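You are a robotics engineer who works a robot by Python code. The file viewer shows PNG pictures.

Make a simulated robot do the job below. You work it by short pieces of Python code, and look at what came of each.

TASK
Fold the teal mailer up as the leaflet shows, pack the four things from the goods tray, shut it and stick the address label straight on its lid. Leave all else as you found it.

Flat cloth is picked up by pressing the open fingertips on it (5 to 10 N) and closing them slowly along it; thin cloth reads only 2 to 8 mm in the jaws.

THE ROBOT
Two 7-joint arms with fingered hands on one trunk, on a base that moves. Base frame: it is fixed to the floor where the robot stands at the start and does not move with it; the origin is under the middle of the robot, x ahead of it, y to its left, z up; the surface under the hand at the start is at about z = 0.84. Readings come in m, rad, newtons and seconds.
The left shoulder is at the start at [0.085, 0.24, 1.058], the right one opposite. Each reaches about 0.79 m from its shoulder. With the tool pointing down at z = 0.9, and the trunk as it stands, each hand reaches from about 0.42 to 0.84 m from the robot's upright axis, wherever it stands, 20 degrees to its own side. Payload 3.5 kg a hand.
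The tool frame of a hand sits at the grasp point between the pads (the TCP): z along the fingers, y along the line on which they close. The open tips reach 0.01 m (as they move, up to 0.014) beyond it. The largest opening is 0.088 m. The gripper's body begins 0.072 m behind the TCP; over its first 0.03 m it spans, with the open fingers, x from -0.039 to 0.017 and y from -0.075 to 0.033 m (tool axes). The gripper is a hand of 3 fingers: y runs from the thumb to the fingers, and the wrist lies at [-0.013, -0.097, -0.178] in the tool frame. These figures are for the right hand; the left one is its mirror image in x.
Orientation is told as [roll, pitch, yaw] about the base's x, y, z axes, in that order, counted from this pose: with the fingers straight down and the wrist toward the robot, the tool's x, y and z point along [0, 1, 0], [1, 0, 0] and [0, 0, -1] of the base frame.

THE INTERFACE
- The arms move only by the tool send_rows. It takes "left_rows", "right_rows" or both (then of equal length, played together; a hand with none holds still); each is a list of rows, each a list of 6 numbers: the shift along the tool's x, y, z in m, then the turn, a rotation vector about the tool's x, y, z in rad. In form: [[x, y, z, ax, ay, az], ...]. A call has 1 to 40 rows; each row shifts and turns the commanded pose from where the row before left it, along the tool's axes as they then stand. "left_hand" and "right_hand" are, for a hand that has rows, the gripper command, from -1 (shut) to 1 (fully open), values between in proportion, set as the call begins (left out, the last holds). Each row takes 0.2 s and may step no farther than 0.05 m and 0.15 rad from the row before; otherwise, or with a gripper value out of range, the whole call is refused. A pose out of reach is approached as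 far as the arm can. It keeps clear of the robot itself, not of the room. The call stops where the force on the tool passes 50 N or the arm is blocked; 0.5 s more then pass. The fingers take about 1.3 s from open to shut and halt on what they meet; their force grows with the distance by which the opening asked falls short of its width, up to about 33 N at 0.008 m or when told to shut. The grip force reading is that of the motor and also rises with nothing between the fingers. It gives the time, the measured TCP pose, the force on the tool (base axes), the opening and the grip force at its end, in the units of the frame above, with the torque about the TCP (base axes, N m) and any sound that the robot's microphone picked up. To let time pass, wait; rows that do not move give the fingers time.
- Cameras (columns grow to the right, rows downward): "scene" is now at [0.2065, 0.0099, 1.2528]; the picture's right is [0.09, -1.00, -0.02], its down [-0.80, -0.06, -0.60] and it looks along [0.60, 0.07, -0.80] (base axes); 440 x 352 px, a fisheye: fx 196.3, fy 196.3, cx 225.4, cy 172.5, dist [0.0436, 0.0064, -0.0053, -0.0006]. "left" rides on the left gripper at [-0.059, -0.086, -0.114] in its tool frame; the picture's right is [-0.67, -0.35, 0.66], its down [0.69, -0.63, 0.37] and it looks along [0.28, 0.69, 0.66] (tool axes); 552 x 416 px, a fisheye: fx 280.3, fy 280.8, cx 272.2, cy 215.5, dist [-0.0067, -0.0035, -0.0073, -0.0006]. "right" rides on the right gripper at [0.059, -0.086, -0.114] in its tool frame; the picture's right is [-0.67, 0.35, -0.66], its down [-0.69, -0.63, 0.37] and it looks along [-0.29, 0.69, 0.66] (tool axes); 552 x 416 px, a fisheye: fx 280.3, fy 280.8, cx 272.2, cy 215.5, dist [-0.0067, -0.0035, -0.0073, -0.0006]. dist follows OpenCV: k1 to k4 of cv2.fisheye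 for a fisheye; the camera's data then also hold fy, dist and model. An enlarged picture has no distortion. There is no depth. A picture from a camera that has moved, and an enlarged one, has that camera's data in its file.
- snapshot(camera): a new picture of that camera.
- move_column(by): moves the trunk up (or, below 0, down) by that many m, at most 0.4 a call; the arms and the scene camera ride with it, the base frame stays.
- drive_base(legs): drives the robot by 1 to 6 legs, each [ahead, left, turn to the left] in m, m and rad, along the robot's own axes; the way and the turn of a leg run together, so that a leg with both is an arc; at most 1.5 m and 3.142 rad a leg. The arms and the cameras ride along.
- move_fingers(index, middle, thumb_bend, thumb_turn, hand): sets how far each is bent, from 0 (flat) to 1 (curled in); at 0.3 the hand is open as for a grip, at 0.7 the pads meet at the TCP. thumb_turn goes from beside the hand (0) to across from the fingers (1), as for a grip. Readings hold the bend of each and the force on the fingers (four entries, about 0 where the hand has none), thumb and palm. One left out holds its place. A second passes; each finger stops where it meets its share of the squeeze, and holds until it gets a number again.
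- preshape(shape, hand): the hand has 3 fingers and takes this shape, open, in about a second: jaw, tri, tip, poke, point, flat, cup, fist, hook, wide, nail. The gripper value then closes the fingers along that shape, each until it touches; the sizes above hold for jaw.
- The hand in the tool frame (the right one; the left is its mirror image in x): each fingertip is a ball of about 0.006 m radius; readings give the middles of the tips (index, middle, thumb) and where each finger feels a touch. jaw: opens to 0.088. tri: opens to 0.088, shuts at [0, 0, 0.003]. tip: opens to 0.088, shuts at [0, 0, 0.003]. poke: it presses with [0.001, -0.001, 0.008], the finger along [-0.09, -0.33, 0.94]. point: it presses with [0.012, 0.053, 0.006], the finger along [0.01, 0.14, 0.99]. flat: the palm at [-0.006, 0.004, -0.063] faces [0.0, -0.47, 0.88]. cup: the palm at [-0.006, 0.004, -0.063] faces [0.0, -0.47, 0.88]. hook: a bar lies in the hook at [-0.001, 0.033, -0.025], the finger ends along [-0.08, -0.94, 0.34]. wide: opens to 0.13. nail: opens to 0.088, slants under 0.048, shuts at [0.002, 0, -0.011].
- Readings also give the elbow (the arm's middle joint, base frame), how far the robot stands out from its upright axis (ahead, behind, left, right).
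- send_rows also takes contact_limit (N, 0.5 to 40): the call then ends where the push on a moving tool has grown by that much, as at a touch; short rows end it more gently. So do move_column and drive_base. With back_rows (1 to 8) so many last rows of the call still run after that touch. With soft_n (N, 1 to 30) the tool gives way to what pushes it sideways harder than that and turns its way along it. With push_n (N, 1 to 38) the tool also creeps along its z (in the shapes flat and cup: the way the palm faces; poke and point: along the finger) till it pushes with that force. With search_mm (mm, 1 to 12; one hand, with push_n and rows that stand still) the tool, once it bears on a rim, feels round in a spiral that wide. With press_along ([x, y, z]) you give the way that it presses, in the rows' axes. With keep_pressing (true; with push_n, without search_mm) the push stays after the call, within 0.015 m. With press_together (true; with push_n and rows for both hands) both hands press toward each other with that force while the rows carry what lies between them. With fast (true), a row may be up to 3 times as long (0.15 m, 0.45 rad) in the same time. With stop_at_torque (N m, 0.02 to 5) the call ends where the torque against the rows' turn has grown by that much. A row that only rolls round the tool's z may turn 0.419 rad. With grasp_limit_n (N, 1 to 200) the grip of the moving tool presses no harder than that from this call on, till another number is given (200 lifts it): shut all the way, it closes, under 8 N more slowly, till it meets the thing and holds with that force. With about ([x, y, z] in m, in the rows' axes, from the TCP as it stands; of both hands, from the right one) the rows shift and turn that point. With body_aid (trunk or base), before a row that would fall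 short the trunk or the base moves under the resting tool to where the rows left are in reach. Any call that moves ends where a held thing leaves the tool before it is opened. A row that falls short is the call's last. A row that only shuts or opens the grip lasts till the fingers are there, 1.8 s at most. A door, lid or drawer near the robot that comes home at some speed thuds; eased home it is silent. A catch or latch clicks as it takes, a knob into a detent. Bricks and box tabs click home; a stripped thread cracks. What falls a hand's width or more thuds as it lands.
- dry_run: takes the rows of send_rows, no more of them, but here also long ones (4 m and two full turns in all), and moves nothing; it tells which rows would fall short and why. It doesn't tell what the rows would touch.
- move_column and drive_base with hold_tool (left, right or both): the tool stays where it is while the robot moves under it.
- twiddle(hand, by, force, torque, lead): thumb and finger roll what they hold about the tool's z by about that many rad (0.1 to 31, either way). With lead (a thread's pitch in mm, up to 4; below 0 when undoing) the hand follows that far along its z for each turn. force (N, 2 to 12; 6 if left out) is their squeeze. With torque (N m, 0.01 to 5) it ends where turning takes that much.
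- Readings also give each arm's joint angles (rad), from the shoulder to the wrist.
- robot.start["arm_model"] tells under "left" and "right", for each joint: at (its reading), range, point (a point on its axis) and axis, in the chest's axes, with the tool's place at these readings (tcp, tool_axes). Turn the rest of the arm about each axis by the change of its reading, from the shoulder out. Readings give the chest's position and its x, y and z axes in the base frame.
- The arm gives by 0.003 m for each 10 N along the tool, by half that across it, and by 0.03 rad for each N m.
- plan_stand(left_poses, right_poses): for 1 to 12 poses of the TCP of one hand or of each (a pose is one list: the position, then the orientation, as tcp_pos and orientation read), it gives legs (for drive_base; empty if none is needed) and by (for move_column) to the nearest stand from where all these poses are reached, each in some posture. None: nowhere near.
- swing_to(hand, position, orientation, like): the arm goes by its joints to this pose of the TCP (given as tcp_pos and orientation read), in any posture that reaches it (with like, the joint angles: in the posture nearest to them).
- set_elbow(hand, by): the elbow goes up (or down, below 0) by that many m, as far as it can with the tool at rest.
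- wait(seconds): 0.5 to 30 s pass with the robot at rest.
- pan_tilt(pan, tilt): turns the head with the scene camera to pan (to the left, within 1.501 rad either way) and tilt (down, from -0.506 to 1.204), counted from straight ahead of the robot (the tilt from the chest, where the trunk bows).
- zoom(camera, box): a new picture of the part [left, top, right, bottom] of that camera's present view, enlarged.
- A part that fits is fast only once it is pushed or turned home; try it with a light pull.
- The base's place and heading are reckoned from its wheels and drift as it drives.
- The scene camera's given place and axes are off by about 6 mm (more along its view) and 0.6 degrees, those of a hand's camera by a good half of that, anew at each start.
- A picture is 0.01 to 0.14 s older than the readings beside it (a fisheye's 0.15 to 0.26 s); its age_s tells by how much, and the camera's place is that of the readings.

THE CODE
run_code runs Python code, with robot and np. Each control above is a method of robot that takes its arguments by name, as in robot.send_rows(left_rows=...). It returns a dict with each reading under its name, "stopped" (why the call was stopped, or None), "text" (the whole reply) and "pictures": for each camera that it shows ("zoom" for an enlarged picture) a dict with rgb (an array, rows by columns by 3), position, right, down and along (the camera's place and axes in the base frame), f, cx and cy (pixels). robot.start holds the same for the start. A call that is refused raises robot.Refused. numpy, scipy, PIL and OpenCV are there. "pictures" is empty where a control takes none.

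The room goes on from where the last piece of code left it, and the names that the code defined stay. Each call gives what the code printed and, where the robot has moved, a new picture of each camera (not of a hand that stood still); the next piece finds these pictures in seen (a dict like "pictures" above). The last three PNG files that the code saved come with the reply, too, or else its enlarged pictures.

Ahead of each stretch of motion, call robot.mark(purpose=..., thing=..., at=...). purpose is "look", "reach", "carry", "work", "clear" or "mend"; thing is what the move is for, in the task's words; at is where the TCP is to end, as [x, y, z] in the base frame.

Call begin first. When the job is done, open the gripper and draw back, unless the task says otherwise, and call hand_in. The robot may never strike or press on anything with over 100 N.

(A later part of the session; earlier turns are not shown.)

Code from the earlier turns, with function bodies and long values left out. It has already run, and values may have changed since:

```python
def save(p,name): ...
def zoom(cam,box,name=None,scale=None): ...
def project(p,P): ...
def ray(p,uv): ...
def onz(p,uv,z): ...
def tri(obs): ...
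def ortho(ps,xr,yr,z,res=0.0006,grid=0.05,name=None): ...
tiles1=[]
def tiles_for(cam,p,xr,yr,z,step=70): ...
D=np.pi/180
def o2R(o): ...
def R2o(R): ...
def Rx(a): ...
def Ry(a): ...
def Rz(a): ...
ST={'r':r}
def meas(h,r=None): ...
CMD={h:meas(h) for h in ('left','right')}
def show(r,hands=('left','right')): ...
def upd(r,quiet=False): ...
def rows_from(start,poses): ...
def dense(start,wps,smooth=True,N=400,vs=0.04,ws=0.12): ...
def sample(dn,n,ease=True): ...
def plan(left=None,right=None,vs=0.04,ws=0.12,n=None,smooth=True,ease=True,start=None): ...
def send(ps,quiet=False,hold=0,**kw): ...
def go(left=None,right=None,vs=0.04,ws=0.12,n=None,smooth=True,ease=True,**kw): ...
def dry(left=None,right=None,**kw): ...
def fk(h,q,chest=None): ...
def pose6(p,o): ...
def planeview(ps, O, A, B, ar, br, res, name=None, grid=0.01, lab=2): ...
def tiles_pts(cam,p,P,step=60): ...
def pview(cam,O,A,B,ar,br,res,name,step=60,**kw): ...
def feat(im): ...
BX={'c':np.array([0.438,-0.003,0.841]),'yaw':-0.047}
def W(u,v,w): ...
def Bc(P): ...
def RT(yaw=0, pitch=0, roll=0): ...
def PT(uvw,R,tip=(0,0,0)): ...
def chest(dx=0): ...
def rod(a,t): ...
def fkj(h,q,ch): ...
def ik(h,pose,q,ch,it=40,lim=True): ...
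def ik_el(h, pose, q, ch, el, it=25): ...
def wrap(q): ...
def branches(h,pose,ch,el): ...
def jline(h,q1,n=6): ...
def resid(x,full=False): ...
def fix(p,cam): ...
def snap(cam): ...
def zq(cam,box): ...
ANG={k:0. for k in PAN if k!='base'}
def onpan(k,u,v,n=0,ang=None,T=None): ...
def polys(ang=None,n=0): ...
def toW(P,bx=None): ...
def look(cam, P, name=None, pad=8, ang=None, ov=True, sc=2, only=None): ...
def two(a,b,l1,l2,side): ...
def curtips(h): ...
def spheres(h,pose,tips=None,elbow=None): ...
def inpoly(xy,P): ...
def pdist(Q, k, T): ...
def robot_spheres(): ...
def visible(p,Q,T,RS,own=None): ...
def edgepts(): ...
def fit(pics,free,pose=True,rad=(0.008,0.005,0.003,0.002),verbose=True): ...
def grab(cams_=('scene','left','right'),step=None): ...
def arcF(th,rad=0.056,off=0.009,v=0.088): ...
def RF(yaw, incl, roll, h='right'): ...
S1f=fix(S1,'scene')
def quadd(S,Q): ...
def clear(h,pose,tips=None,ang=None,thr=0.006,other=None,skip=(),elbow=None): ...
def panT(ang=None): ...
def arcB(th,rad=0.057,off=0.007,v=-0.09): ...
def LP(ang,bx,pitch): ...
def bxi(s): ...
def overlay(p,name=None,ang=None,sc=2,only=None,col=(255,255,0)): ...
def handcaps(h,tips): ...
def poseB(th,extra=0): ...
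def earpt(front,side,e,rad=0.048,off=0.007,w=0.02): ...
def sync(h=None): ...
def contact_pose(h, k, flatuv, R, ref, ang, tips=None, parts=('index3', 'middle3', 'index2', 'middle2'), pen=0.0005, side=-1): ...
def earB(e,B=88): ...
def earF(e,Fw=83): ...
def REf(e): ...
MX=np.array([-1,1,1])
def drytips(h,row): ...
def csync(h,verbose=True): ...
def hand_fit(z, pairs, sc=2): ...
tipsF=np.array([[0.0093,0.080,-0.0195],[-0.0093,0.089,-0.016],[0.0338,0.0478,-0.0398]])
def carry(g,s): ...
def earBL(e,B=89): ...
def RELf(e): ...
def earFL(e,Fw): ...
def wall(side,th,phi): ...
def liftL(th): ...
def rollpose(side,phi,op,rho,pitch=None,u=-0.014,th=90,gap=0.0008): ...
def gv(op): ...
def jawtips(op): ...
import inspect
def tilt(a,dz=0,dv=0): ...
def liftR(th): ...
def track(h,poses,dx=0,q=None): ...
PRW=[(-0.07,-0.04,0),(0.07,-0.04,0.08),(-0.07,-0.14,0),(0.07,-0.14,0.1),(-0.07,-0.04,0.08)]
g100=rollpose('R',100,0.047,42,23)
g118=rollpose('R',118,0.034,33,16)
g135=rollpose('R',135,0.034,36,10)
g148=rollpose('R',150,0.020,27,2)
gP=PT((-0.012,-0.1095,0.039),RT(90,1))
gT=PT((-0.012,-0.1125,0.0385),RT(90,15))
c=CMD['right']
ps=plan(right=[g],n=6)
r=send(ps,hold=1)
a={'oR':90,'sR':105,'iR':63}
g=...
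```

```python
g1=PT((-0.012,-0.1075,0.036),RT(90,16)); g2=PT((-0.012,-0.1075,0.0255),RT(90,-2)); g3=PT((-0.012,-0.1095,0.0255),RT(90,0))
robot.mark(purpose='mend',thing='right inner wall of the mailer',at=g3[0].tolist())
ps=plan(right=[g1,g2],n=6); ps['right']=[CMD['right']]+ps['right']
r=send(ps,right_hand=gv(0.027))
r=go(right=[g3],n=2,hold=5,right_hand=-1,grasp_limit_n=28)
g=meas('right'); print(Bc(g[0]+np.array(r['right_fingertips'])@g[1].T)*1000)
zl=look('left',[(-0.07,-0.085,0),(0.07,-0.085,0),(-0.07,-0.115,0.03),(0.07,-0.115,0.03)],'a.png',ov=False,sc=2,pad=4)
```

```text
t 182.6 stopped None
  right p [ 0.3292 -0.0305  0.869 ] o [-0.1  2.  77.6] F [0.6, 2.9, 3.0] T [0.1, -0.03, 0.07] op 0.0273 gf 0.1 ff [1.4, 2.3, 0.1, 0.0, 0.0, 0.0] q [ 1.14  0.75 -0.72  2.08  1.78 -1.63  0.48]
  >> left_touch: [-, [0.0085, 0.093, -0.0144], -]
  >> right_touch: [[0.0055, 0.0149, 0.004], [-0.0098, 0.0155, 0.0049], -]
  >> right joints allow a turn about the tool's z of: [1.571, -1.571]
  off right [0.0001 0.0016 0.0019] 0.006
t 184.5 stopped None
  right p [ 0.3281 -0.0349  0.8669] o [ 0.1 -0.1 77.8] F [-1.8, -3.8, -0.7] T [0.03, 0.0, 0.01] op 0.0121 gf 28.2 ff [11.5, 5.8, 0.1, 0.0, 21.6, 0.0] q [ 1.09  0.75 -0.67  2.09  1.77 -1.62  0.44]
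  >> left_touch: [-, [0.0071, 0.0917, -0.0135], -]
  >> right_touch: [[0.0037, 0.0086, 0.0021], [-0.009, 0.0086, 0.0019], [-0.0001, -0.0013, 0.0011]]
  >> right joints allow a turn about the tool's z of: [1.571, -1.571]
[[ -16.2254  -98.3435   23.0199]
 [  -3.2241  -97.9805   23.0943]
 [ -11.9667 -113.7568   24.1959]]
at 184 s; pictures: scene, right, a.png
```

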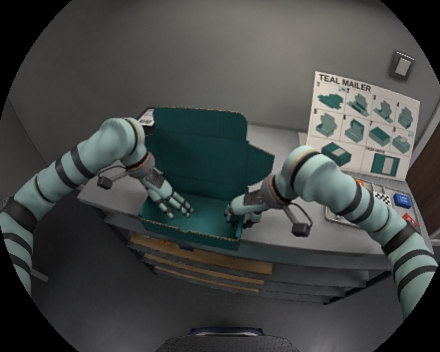

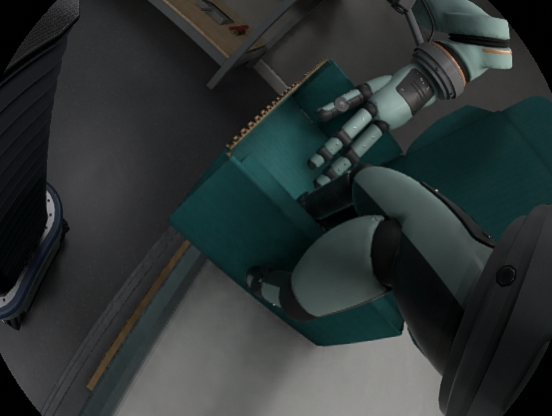

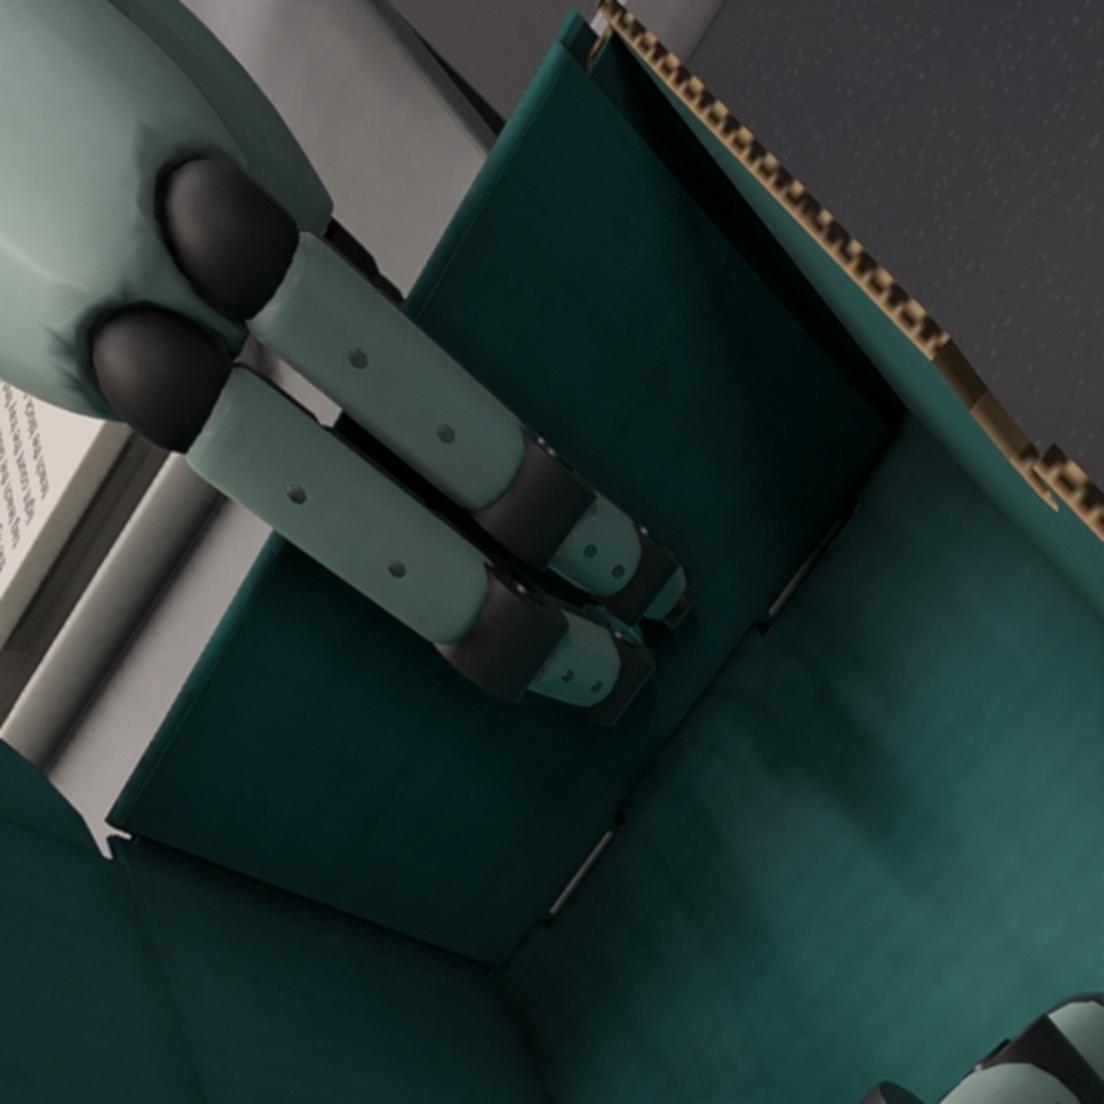

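```python
c=CMD['right']; pv=c[0]+c[1]@np.array([0.0,-0.003,0.001])
g=tilt(9,-0.0045,0.001); print(R2o(g[1])/D)
robot.mark(purpose='work',thing='right inner wall of the mailer',at=g[0].tolist())
r=go(right=[g],n=4,hold=1)
g=meas('right'); print(Bc(g[0]+np.array(r['right_fingertips'])@g[1].T)*1000)
zl=look('left',[(-0.07,-0.085,0),(-0.015,-0.085,0),(-0.07,-0.115,0.015),(-0.015,-0.115,0.015)],'a.png',ov=False,sc=2,pad=4)
zl=look('left',[(0.07,-0.085,0),(0.015,-0.085,0),(0.07,-0.115,0.015),(0.015,-0.115,0.015)],'b.png',ov=False,sc=2,pad=4)
```

```text
[-0.      9.     77.9703]
t 185.6 stopped None
  right p [ 0.3281 -0.0329  0.8667] o [-0.1  8.4 78.2] F [-1.4, -6.9, 9.2] T [0.06, 0.01, 0.03] op 0.012 gf 28.0 ff [12.3, 6.5, 0.0, 0.0, 25.7, 0.0] q [ 1.22  0.74 -0.78  2.04  1.83 -1.73  0.55]
  >> left_touch: [-, [0.0077, 0.0909, -0.0126], -]
  >> right_touch: [[0.0044, 0.0079, 0.0017], [-0.0096, 0.0079, 0.0015], [-0.0006, -0.0027, 0.0002]]
  >> right joints allow a turn about the tool's z of: [2.094, -1.396]
  off right [-0.0008  0.      0.0046] 0.011
[[ -17.2036  -97.7957   22.392 ]
 [  -4.1061  -96.8052   21.9747]
 [ -12.7543 -113.41     24.7149]]
at 186 s; pictures: scene, right, a.png, b.png
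```

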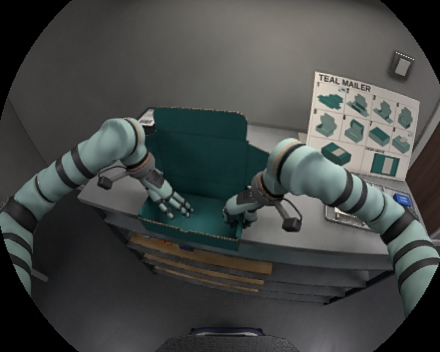

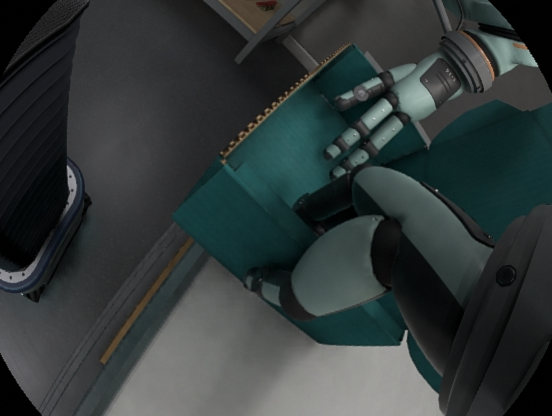

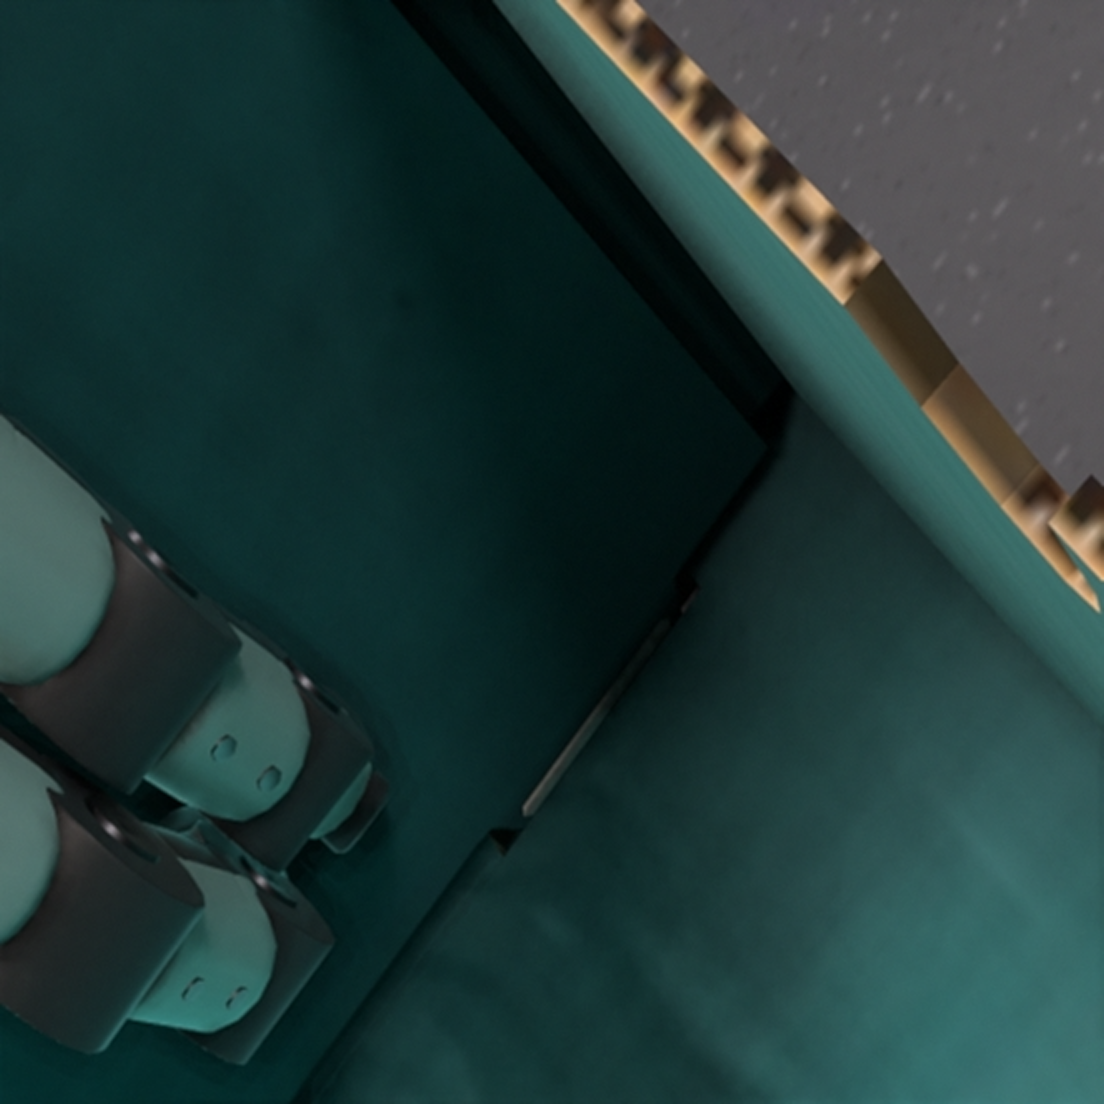

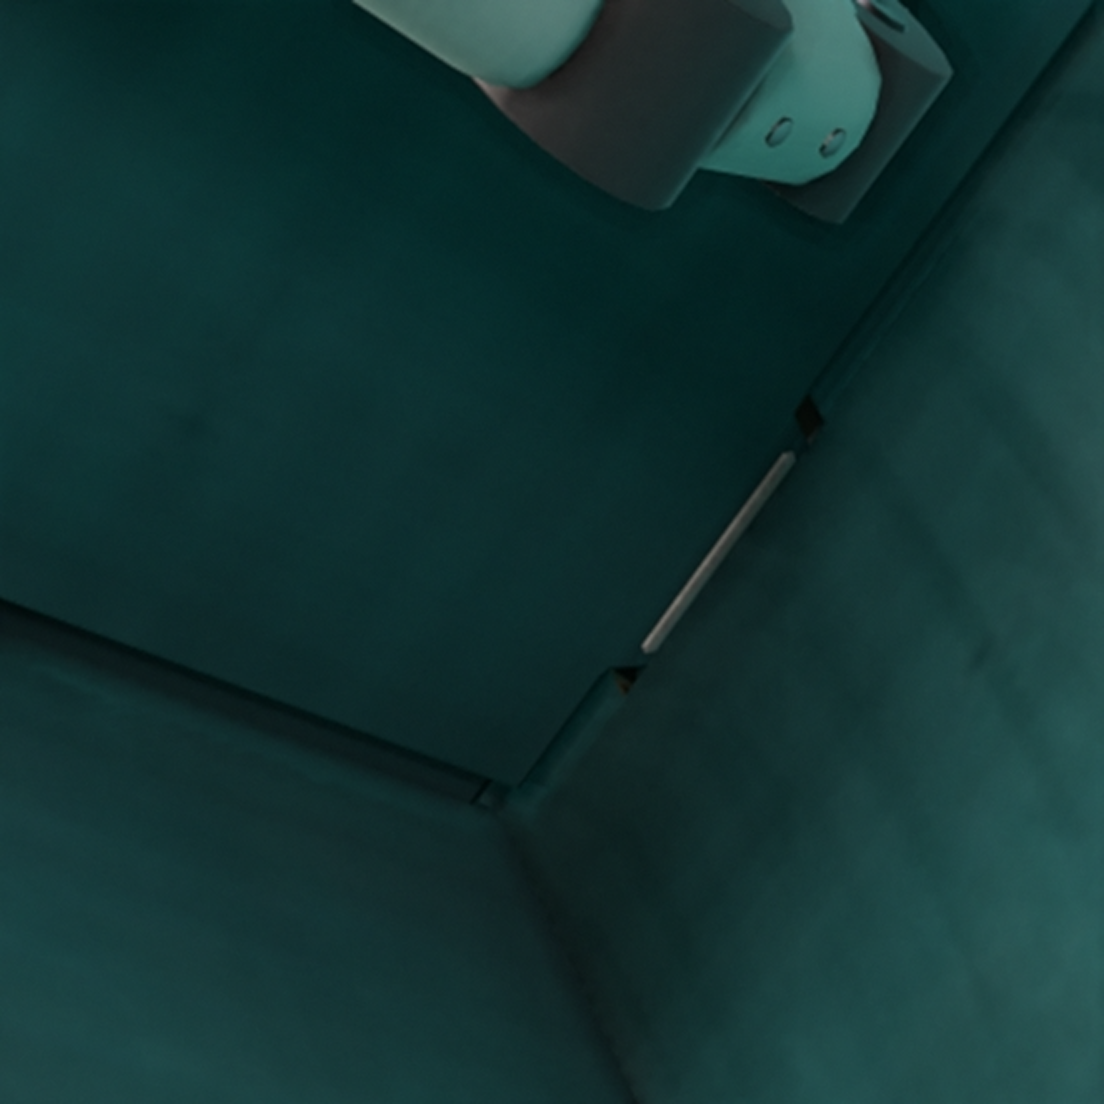

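```python
c=CMD['right']
robot.mark(purpose='work',thing='right inner wall of the mailer',at=(c[0]+[0,0,0.003]).tolist())
r=send({'right':[c,c,(c[0]+[0,0,0.003],c[1])]},right_hand=gv(0.026))
g=meas('right'); print(Bc(g[0]+np.array(r['right_fingertips'])@g[1].T)*1000)
zl=look('left',[(-0.07,-0.085,0),(-0.015,-0.085,0),(-0.07,-0.115,0.015),(-0.015,-0.115,0.015)],'a.png',ov=False,sc=2,pad=4)
zl=look('left',[(0.07,-0.085,0),(0.015,-0.085,0),(0.07,-0.115,0.015),(0.015,-0.115,0.015)],'b.png',ov=False,sc=2,pad=4)
zl=look('right',[(-0.07,0.085,0),(-0.015,0.085,0),(-0.07,0.115,0.015),(0.07,0.115,0.015)],'c.png',ov=False,sc=2,pad=4)
```

```text
t 189.5 stopped None
  right p [ 0.3292 -0.0328  0.8654] o [-0.3  9.1 78.2] F [0.1, 0.0, -0.9] T [0.01, 0.0, 0.01] op 0.028 gf 0.1 ff [0.0, 0.0, 0.0, 0.0, 0.0, 0.0] q [ 1.24  0.74 -0.79  2.03  1.84 -1.73  0.56]
  >> left_touch: [-, [0.0074, 0.0915, -0.0144], -]
  >> right joints allow a turn about the tool's z of: [2.269, -1.396]
  >> heard: click, click
[[ -16.6764  -90.0431   17.6238]
 [  -3.0718  -91.1606   17.8809]
 [ -11.2252 -128.1884   25.2901]]
at 189 s; pictures: scene, right, a.png, b.png, c.png
```

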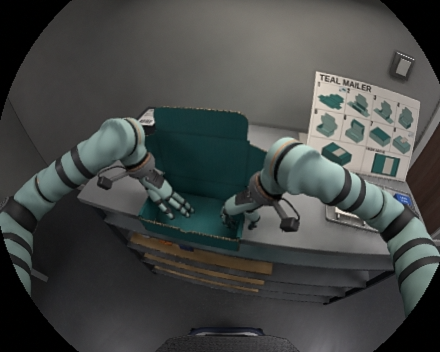

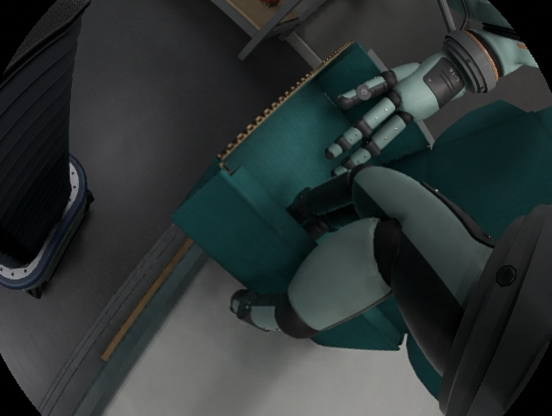

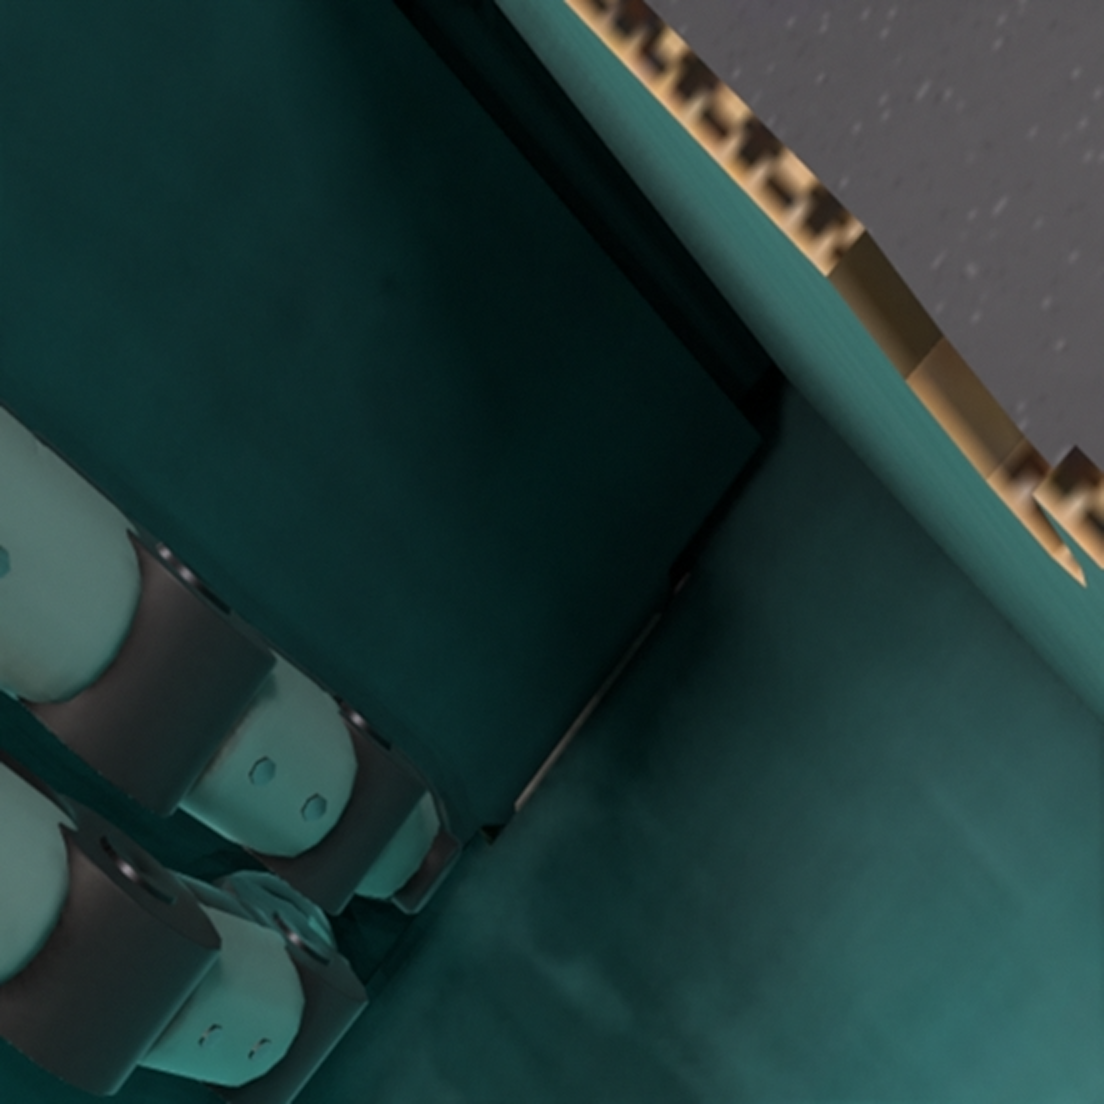

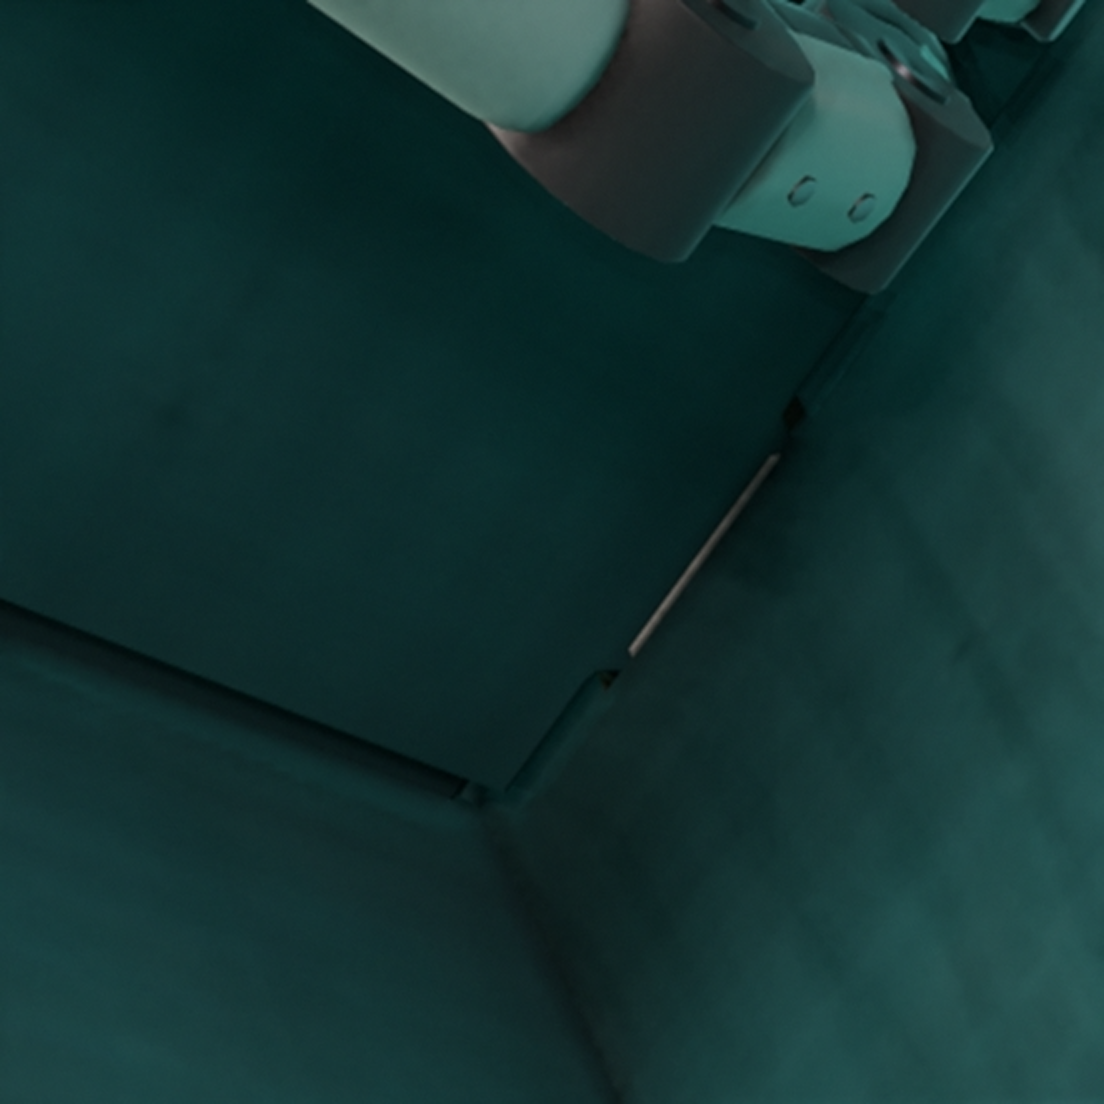

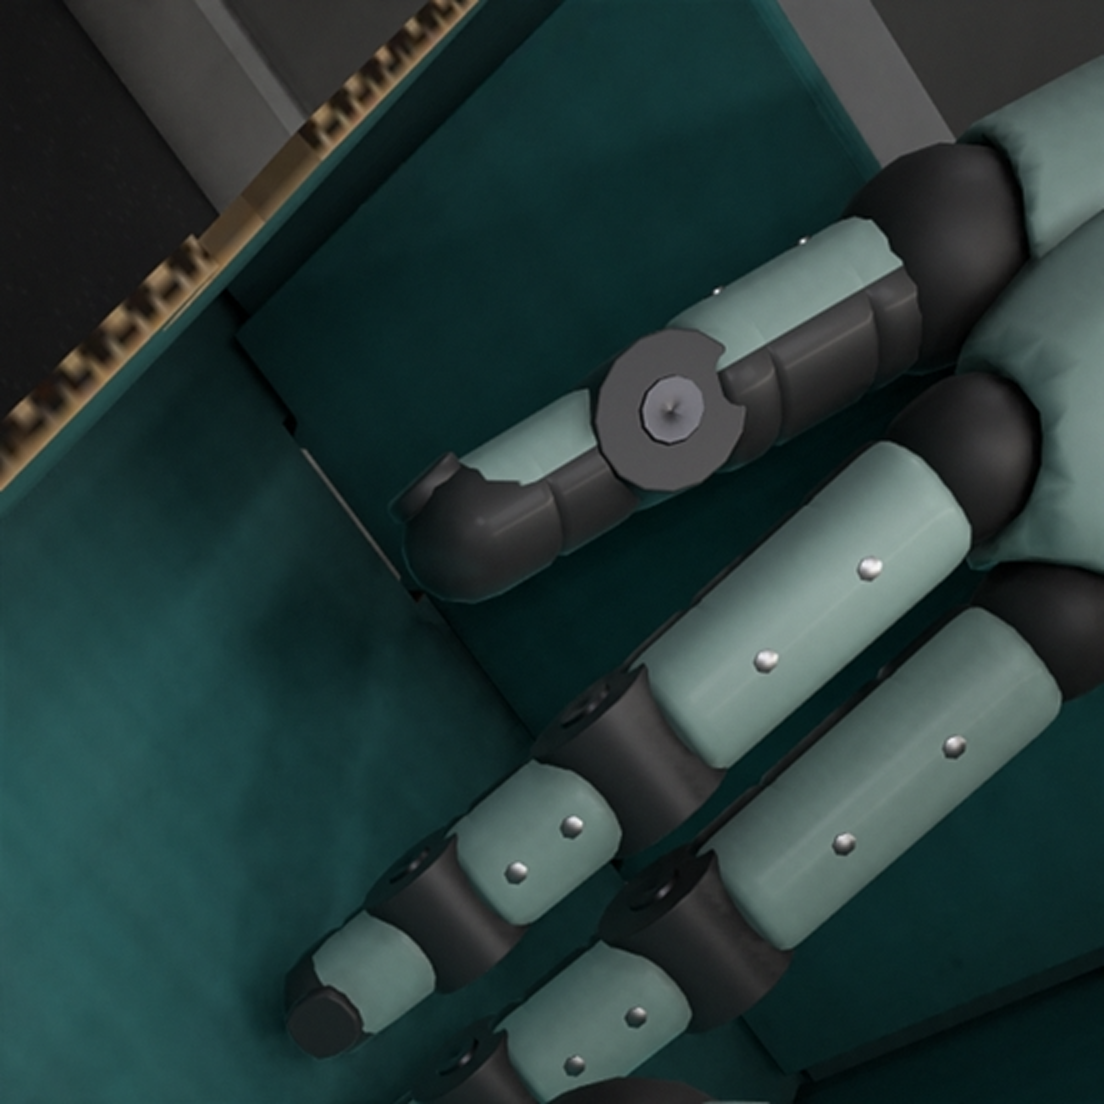

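```python
ANG.update(wall('R',90,180)); ANG.update({'eFR':90,'eBR':90})
pics=grab(); fit(pics,['F','B','lid'],rad=(0.005,0.003,0.002))
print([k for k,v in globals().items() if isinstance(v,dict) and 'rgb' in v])
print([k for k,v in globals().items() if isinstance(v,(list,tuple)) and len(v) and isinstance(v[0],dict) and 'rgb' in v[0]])
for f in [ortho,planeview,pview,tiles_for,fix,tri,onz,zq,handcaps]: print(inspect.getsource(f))
```

```text
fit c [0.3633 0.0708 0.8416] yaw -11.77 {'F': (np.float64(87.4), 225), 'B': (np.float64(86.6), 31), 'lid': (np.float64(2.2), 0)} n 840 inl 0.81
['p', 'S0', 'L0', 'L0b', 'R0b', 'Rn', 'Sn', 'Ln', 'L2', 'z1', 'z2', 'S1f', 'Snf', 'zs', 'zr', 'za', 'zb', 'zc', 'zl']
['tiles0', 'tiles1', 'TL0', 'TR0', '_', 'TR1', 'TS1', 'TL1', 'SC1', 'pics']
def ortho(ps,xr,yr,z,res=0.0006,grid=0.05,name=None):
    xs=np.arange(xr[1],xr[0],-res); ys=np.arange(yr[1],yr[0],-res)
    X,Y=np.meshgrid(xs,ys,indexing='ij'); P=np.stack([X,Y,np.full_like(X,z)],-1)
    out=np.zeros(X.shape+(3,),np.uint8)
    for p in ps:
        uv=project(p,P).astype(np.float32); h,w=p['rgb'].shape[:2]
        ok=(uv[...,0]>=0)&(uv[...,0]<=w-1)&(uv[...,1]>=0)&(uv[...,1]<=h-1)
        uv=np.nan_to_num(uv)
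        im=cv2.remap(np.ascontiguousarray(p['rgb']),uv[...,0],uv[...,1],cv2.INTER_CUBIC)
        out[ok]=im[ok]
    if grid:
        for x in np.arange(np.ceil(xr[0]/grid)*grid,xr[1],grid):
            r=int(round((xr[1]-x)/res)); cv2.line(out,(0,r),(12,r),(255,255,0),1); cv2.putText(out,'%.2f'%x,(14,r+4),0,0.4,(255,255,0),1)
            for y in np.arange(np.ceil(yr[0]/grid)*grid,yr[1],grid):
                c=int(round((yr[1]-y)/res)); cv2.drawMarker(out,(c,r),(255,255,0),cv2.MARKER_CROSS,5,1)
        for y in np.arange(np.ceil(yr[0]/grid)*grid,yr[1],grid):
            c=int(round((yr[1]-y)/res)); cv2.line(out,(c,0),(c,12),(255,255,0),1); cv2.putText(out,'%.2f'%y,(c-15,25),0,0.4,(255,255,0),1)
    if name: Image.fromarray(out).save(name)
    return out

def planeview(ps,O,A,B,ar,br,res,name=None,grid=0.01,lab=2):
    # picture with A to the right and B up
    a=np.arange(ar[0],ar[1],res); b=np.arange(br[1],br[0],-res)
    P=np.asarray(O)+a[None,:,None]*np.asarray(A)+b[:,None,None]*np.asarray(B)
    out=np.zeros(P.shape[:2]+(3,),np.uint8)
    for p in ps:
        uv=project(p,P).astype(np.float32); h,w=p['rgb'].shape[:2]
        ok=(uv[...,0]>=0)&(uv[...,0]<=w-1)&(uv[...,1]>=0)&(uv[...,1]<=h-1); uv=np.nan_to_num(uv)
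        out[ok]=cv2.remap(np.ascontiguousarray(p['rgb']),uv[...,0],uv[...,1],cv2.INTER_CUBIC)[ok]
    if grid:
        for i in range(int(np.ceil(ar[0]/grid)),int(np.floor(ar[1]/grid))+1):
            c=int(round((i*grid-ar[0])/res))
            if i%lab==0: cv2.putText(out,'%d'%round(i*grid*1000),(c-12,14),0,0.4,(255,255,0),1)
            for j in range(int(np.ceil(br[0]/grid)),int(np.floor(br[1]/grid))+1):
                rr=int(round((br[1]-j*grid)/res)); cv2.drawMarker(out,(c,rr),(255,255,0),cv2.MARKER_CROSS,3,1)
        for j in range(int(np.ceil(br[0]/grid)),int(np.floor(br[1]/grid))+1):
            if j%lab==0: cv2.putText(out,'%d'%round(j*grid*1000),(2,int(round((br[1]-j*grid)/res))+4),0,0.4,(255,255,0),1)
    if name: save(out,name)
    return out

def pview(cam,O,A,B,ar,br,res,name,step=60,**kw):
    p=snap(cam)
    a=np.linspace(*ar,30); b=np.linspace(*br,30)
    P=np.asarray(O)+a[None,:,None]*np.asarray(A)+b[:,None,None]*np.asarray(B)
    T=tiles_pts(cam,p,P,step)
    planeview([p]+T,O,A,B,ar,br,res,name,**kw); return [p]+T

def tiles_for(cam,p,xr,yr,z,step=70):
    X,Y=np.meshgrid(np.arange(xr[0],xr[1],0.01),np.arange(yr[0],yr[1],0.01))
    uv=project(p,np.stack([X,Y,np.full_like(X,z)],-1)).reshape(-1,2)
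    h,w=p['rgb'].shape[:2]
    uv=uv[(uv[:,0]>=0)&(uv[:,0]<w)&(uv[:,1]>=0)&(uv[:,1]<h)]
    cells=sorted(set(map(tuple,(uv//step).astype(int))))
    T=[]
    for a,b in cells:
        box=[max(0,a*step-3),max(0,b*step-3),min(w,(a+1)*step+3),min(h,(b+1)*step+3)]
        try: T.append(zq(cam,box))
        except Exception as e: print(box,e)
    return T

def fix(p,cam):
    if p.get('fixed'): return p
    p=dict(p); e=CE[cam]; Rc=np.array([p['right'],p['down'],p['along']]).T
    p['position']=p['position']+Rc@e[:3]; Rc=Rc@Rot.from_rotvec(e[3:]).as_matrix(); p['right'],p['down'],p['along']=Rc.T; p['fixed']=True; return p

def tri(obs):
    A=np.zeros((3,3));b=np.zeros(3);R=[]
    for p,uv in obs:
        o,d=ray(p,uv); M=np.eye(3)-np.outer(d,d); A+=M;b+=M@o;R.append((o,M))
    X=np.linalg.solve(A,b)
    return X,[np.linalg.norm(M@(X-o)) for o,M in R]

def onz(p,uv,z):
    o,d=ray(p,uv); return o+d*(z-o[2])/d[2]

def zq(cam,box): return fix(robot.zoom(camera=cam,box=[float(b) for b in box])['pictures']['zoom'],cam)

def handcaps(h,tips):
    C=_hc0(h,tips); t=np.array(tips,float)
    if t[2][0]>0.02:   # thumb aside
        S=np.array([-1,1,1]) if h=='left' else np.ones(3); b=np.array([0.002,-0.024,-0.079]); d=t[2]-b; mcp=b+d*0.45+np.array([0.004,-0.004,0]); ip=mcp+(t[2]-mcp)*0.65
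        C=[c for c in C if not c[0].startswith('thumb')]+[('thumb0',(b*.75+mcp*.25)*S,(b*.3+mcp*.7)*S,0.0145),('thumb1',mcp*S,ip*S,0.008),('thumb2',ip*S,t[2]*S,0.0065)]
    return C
at 189 s; pictures: 1259_zoom.png, 1260_zoom.png, 1261_zoom.png
```

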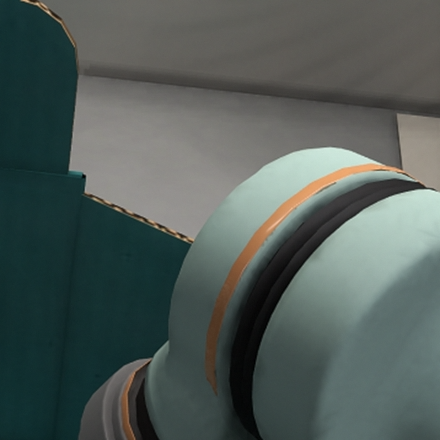

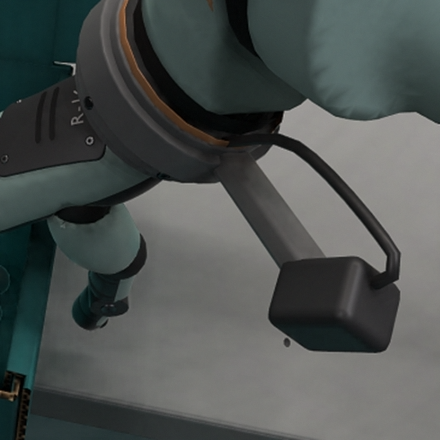

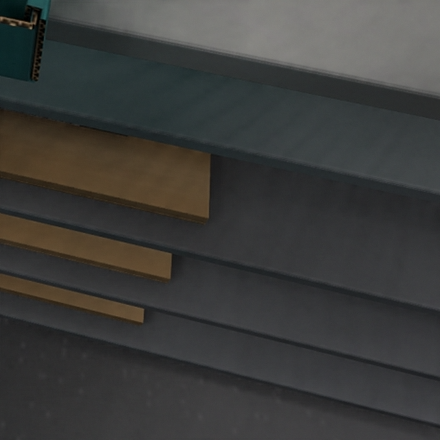

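```python
for nm in ['tiles0','tiles1','TS1','SC1','TR0','TR1']:
    T=globals()[nm]; print(nm,len(T),T[0]['position'],T[0]['along'],T[0].get('fixed'))
print(S1f['position'],S1f['along'])
ortho([S1f]+[fix(t,'scene') for t in tiles1],(0.2,0.56),(-0.68,-0.22),0.86,res=0.0004,name='a.png');
```

```text
tiles0 20 [0.2065 0.0099 1.2528] [ 0.5952  0.0736 -0.8002] None
tiles1 12 [ 0.1897 -0.0634  1.2698] [ 0.4776 -0.5822 -0.658 ] None
TS1 17 [0.1041 0.0013 1.2635] [ 0.6996 -0.0006 -0.7145] None
SC1 18 [0.1106 0.0022 1.2601] [ 0.699   0.0041 -0.715 ] True
TR0 26 [ 0.3647 -0.0134  1.2197] [ 0.6934 -0.2859 -0.6614] None
TR1 25 [ 0.2547 -0.013   1.2203] [ 0.6942 -0.2846 -0.6612] None
[ 0.195  -0.0676  1.2667] [ 0.4803 -0.5785 -0.6594]
at 189 s; pictures: a.png
```

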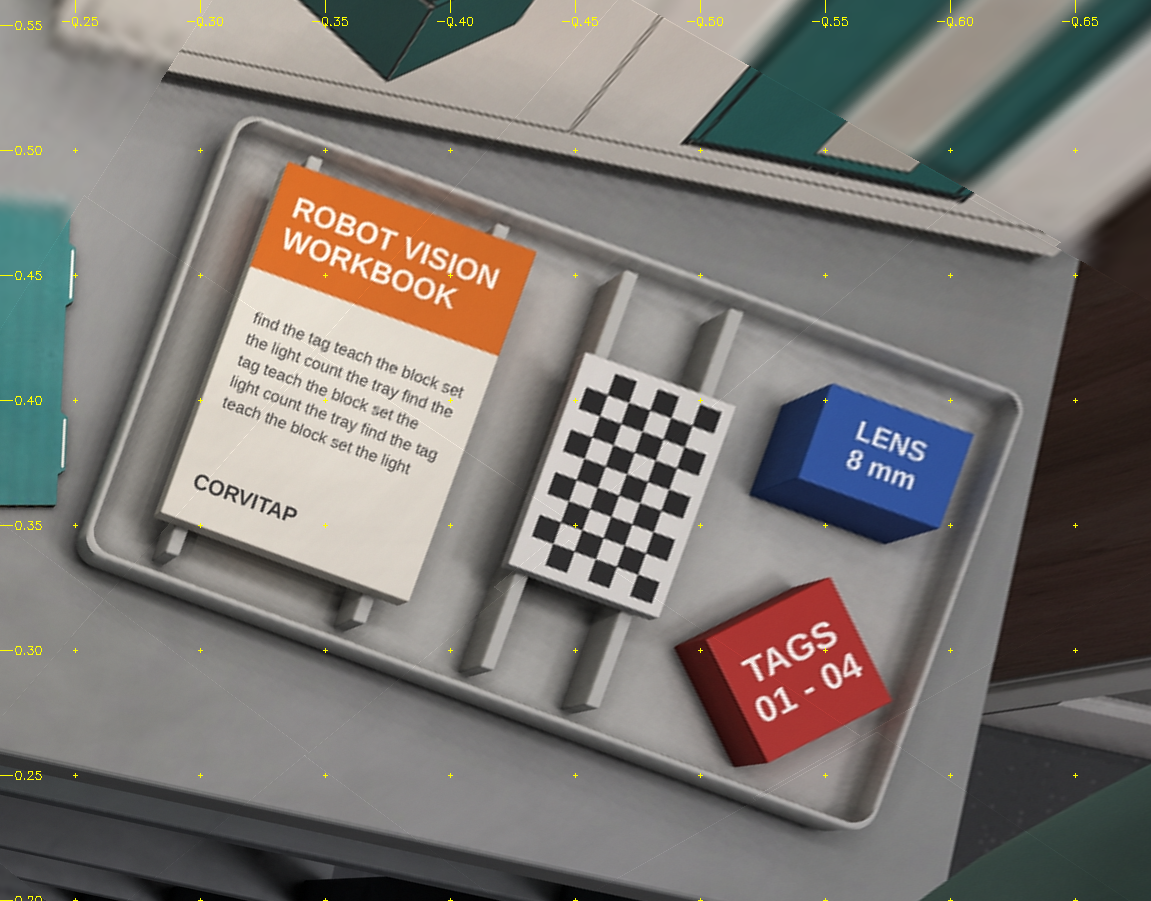

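```python
ANG.update({'B':87.5,'lid':1.3})
tipsO=np.array(jawtips(0.088))
def flapang(side,al):
    A=[0,20,45,70,90,110,130]
    return {'d'+side:al,'B':np.interp(al,A,[87.5,91.5,92,91,89,87,86]),'lid':np.interp(al,A,[1,8,10,6,2,-3,-6])}
def flappose(side,al,rho,hh=55,pitch=35,yaw=None,verbose=True,other=None):
    h='left' if side=='L' else 'right'; sg=1 if side=='L' else -1; S=MX if h=='left' else np.ones(3)
    yaw=np.interp(al,[0,60,130],[92,85,62]) if yaw is None else yaw
    a=flapang(side,al); R=RT(-sg*yaw,pitch)
    g=contact_pose(h,'d'+side,(132+hh,sg*(103+rho)),R,tipsO[0]*S,a,tipsO,parts=('index3','middle3','index2','middle2'))
    if verbose:
        T=panT(a); Q=Bc(g[0]+(tipsO*S)@g[1].T); Fl=(Q[:2]-T['d'+side][1])@T['d'+side][0]*1000
        print(al,'tips',np.round(Q[0]*1000),'h,rho,n',np.round(np.c_[Fl[:,0]-132,sg*Fl[:,1]-103,Fl[:,2]]).tolist(),'|',clear(h,g,tipsO,ang=a,thr=0.008,other=other))
    return g
oth=spheres('left',meas('left'),tipsF,elbow=ST['r']['left_elbow'])
fl=[flappose('R',al,rho,other=oth) for al,rho in ((0,38),(20,39),(45,42),(70,46),(90,47),(110,47),(130,47))]
for ld in (1,8,14): print(ld,clear('left',meas('left'),tipsF,ang={'B':92,'lid':ld},thr=0.02,elbow=ST['r']['left_elbow'],skip=('base','oL','sL','iL','eFL','eBL')))
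```

```text
0 tips [  78. -141.  119.] h,rho,n [[55.0, 38.0, -8.0], [55.0, 36.0, -23.0]] | index2/dR -1, index1/dR -0, index3/dR -0
20 tips [  49. -142.  117.] h,rho,n [[55.0, 39.0, -7.0], [52.0, 32.0, -21.0]] | index3/dR -1, index2/dR 2
45 tips [  29. -137.  113.] h,rho,n [[55.0, 42.0, -7.0], [52.0, 31.0, -17.0]] | index3/dR -1, index2/dR 4
70 tips [  18. -125.  114.] h,rho,n [[55.0, 46.0, -7.0], [53.0, 32.0, -13.0]] | index3/dR -1, index2/dR 4, middle3/dR 5
90 tips [  20. -109.  118.] h,rho,n [[55.0, 47.0, -7.0], [55.0, 32.0, -9.0]] | index3/dR -1, middle3/dR 1, index2/dR 4
110 tips [ 30. -94. 124.] h,rho,n [[55.0, 47.0, -9.0], [56.0, 32.0, -7.0]] | middle3/dR -1, index3/dR 1, index2/dR 5, middle2/dR 7
130 tips [ 38. -81. 126.] h,rho,n [[55.0, 47.0, -12.0], [57.0, 33.0, -7.0]] | middle3/dR -1, index3/dR 4, middle2/dR 8
1 middle3/table -1, index3/table 5, middle2/table 14, forearm/tuck 15, wrist/dL 15, index2/table 15, flange/dL 16
8 middle3/table -1, forearm/tuck 1, flange/dL 2, wrist/dL 3, wrist/lid 4, index3/table 5, wrist/tuck 5
14 flange/dL -10, forearm/tuck -8, wrist/dL -5, wrist/tuck -4, wrist/lid -4, flange/lid -3, middle3/table -1
at 189 s; pictures: none, as the robot has not moved
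```

```python
fl=[flappose('R',al,rho,other=oth,verbose=False) for al,rho in ((0,38),(20,39),(45,43),(70,48),(90,51),(110,53),(130,54))]
csync('right',False); c=CMD['right']; Rf=RT(92,35); ix=tipsO[0]
app=[(c[0]+[0,0,0.045],RT(90,0)),PT((-0.008,-0.095,0.104),RT(91,14),ix),PT((0.015,-0.165,0.116),RT(92,28),ix),PT((0.060,-0.183,0.119),Rf,ix),PT((0.088,-0.170,0.119),Rf,ix),PT((0.089,-0.146,0.119),Rf,ix)]
ps=plan(right=app,vs=0.03)
for i,g in enumerate(ps['right']):
    op=min(0.088,0.028+0.013*(i+1)); s=clear('right',g,jawtips(op),thr=0.007,other=oth)
    if s: print(i,np.round(Bc(g[0])*1000),s)
dry(right=app+fl)
robot.mark(purpose='reach',thing='right dust flap of the lid',at=app[-1][0].tolist())
r=send(ps,right_hand=1,grasp_limit_n=200)
robot.mark(purpose='work',thing='right dust flap of the lid',at=fl[-1][0].tolist())
r=go(right=fl,vs=0.012)
ANG.update(flapang('R',130))
PD=[(0.0,-0.05,0.065),(0.08,-0.05,0.2),(0.0,-0.15,0.065),(0.08,-0.15,0.2),(0.0,-0.05,0.2)]
zs=look('scene',PD,'a.png',ov=True,sc=2); zl=look('left',PD,'b.png',ov=True,sc=2)
```

```text
dry: every row is in reach
right fingertips at the last pose, as now bent (base frame): [[0.365, -0.03, 0.95], [0.375, -0.039, 0.949], [0.348, -0.058, 0.928]]
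t 192.1 stopped None
  right p [ 0.4198 -0.1321  0.9343] o [  0.1 -35.1  80.2] F [-1.0, -0.3, 0.4] T [-0.05, -0.02, 0.02] op 0.0822 gf 0.0 ff [0.1, 0.0, 0.0, 0.1, 0.1, 0.1] q [ 0.8   0.74 -0.1   1.76  2.24 -1.47 -0.36]
  >> left_touch: [-, [0.0082, 0.0924, -0.0135], -]
  >> right joints allow a turn about the tool's z of: [2.269, -1.047]
t 195.5 stopped None
  right p [ 0.3576 -0.0471  0.9425] o [  0.2 -35.5  50. ] F [-2.1, -4.7, 0.7] T [0.1, -0.03, -0.11] op 0.0815 gf 0.1 ff [0.0, 4.8, 0.0, 0.0, 0.0, 0.1] q [ 0.67  0.57 -0.26  2.39  1.15 -1.34  0.57]
  >> left_touch: [-, [0.0078, 0.0936, -0.0162], -]
  >> right_touch: [-, [-0.0147, 0.0482, 0.0088], -]
  >> right joints allow a turn about the tool's z of: [1.222, -4.712]
at 196 s; pictures: scene, right, a.png, b.png
```

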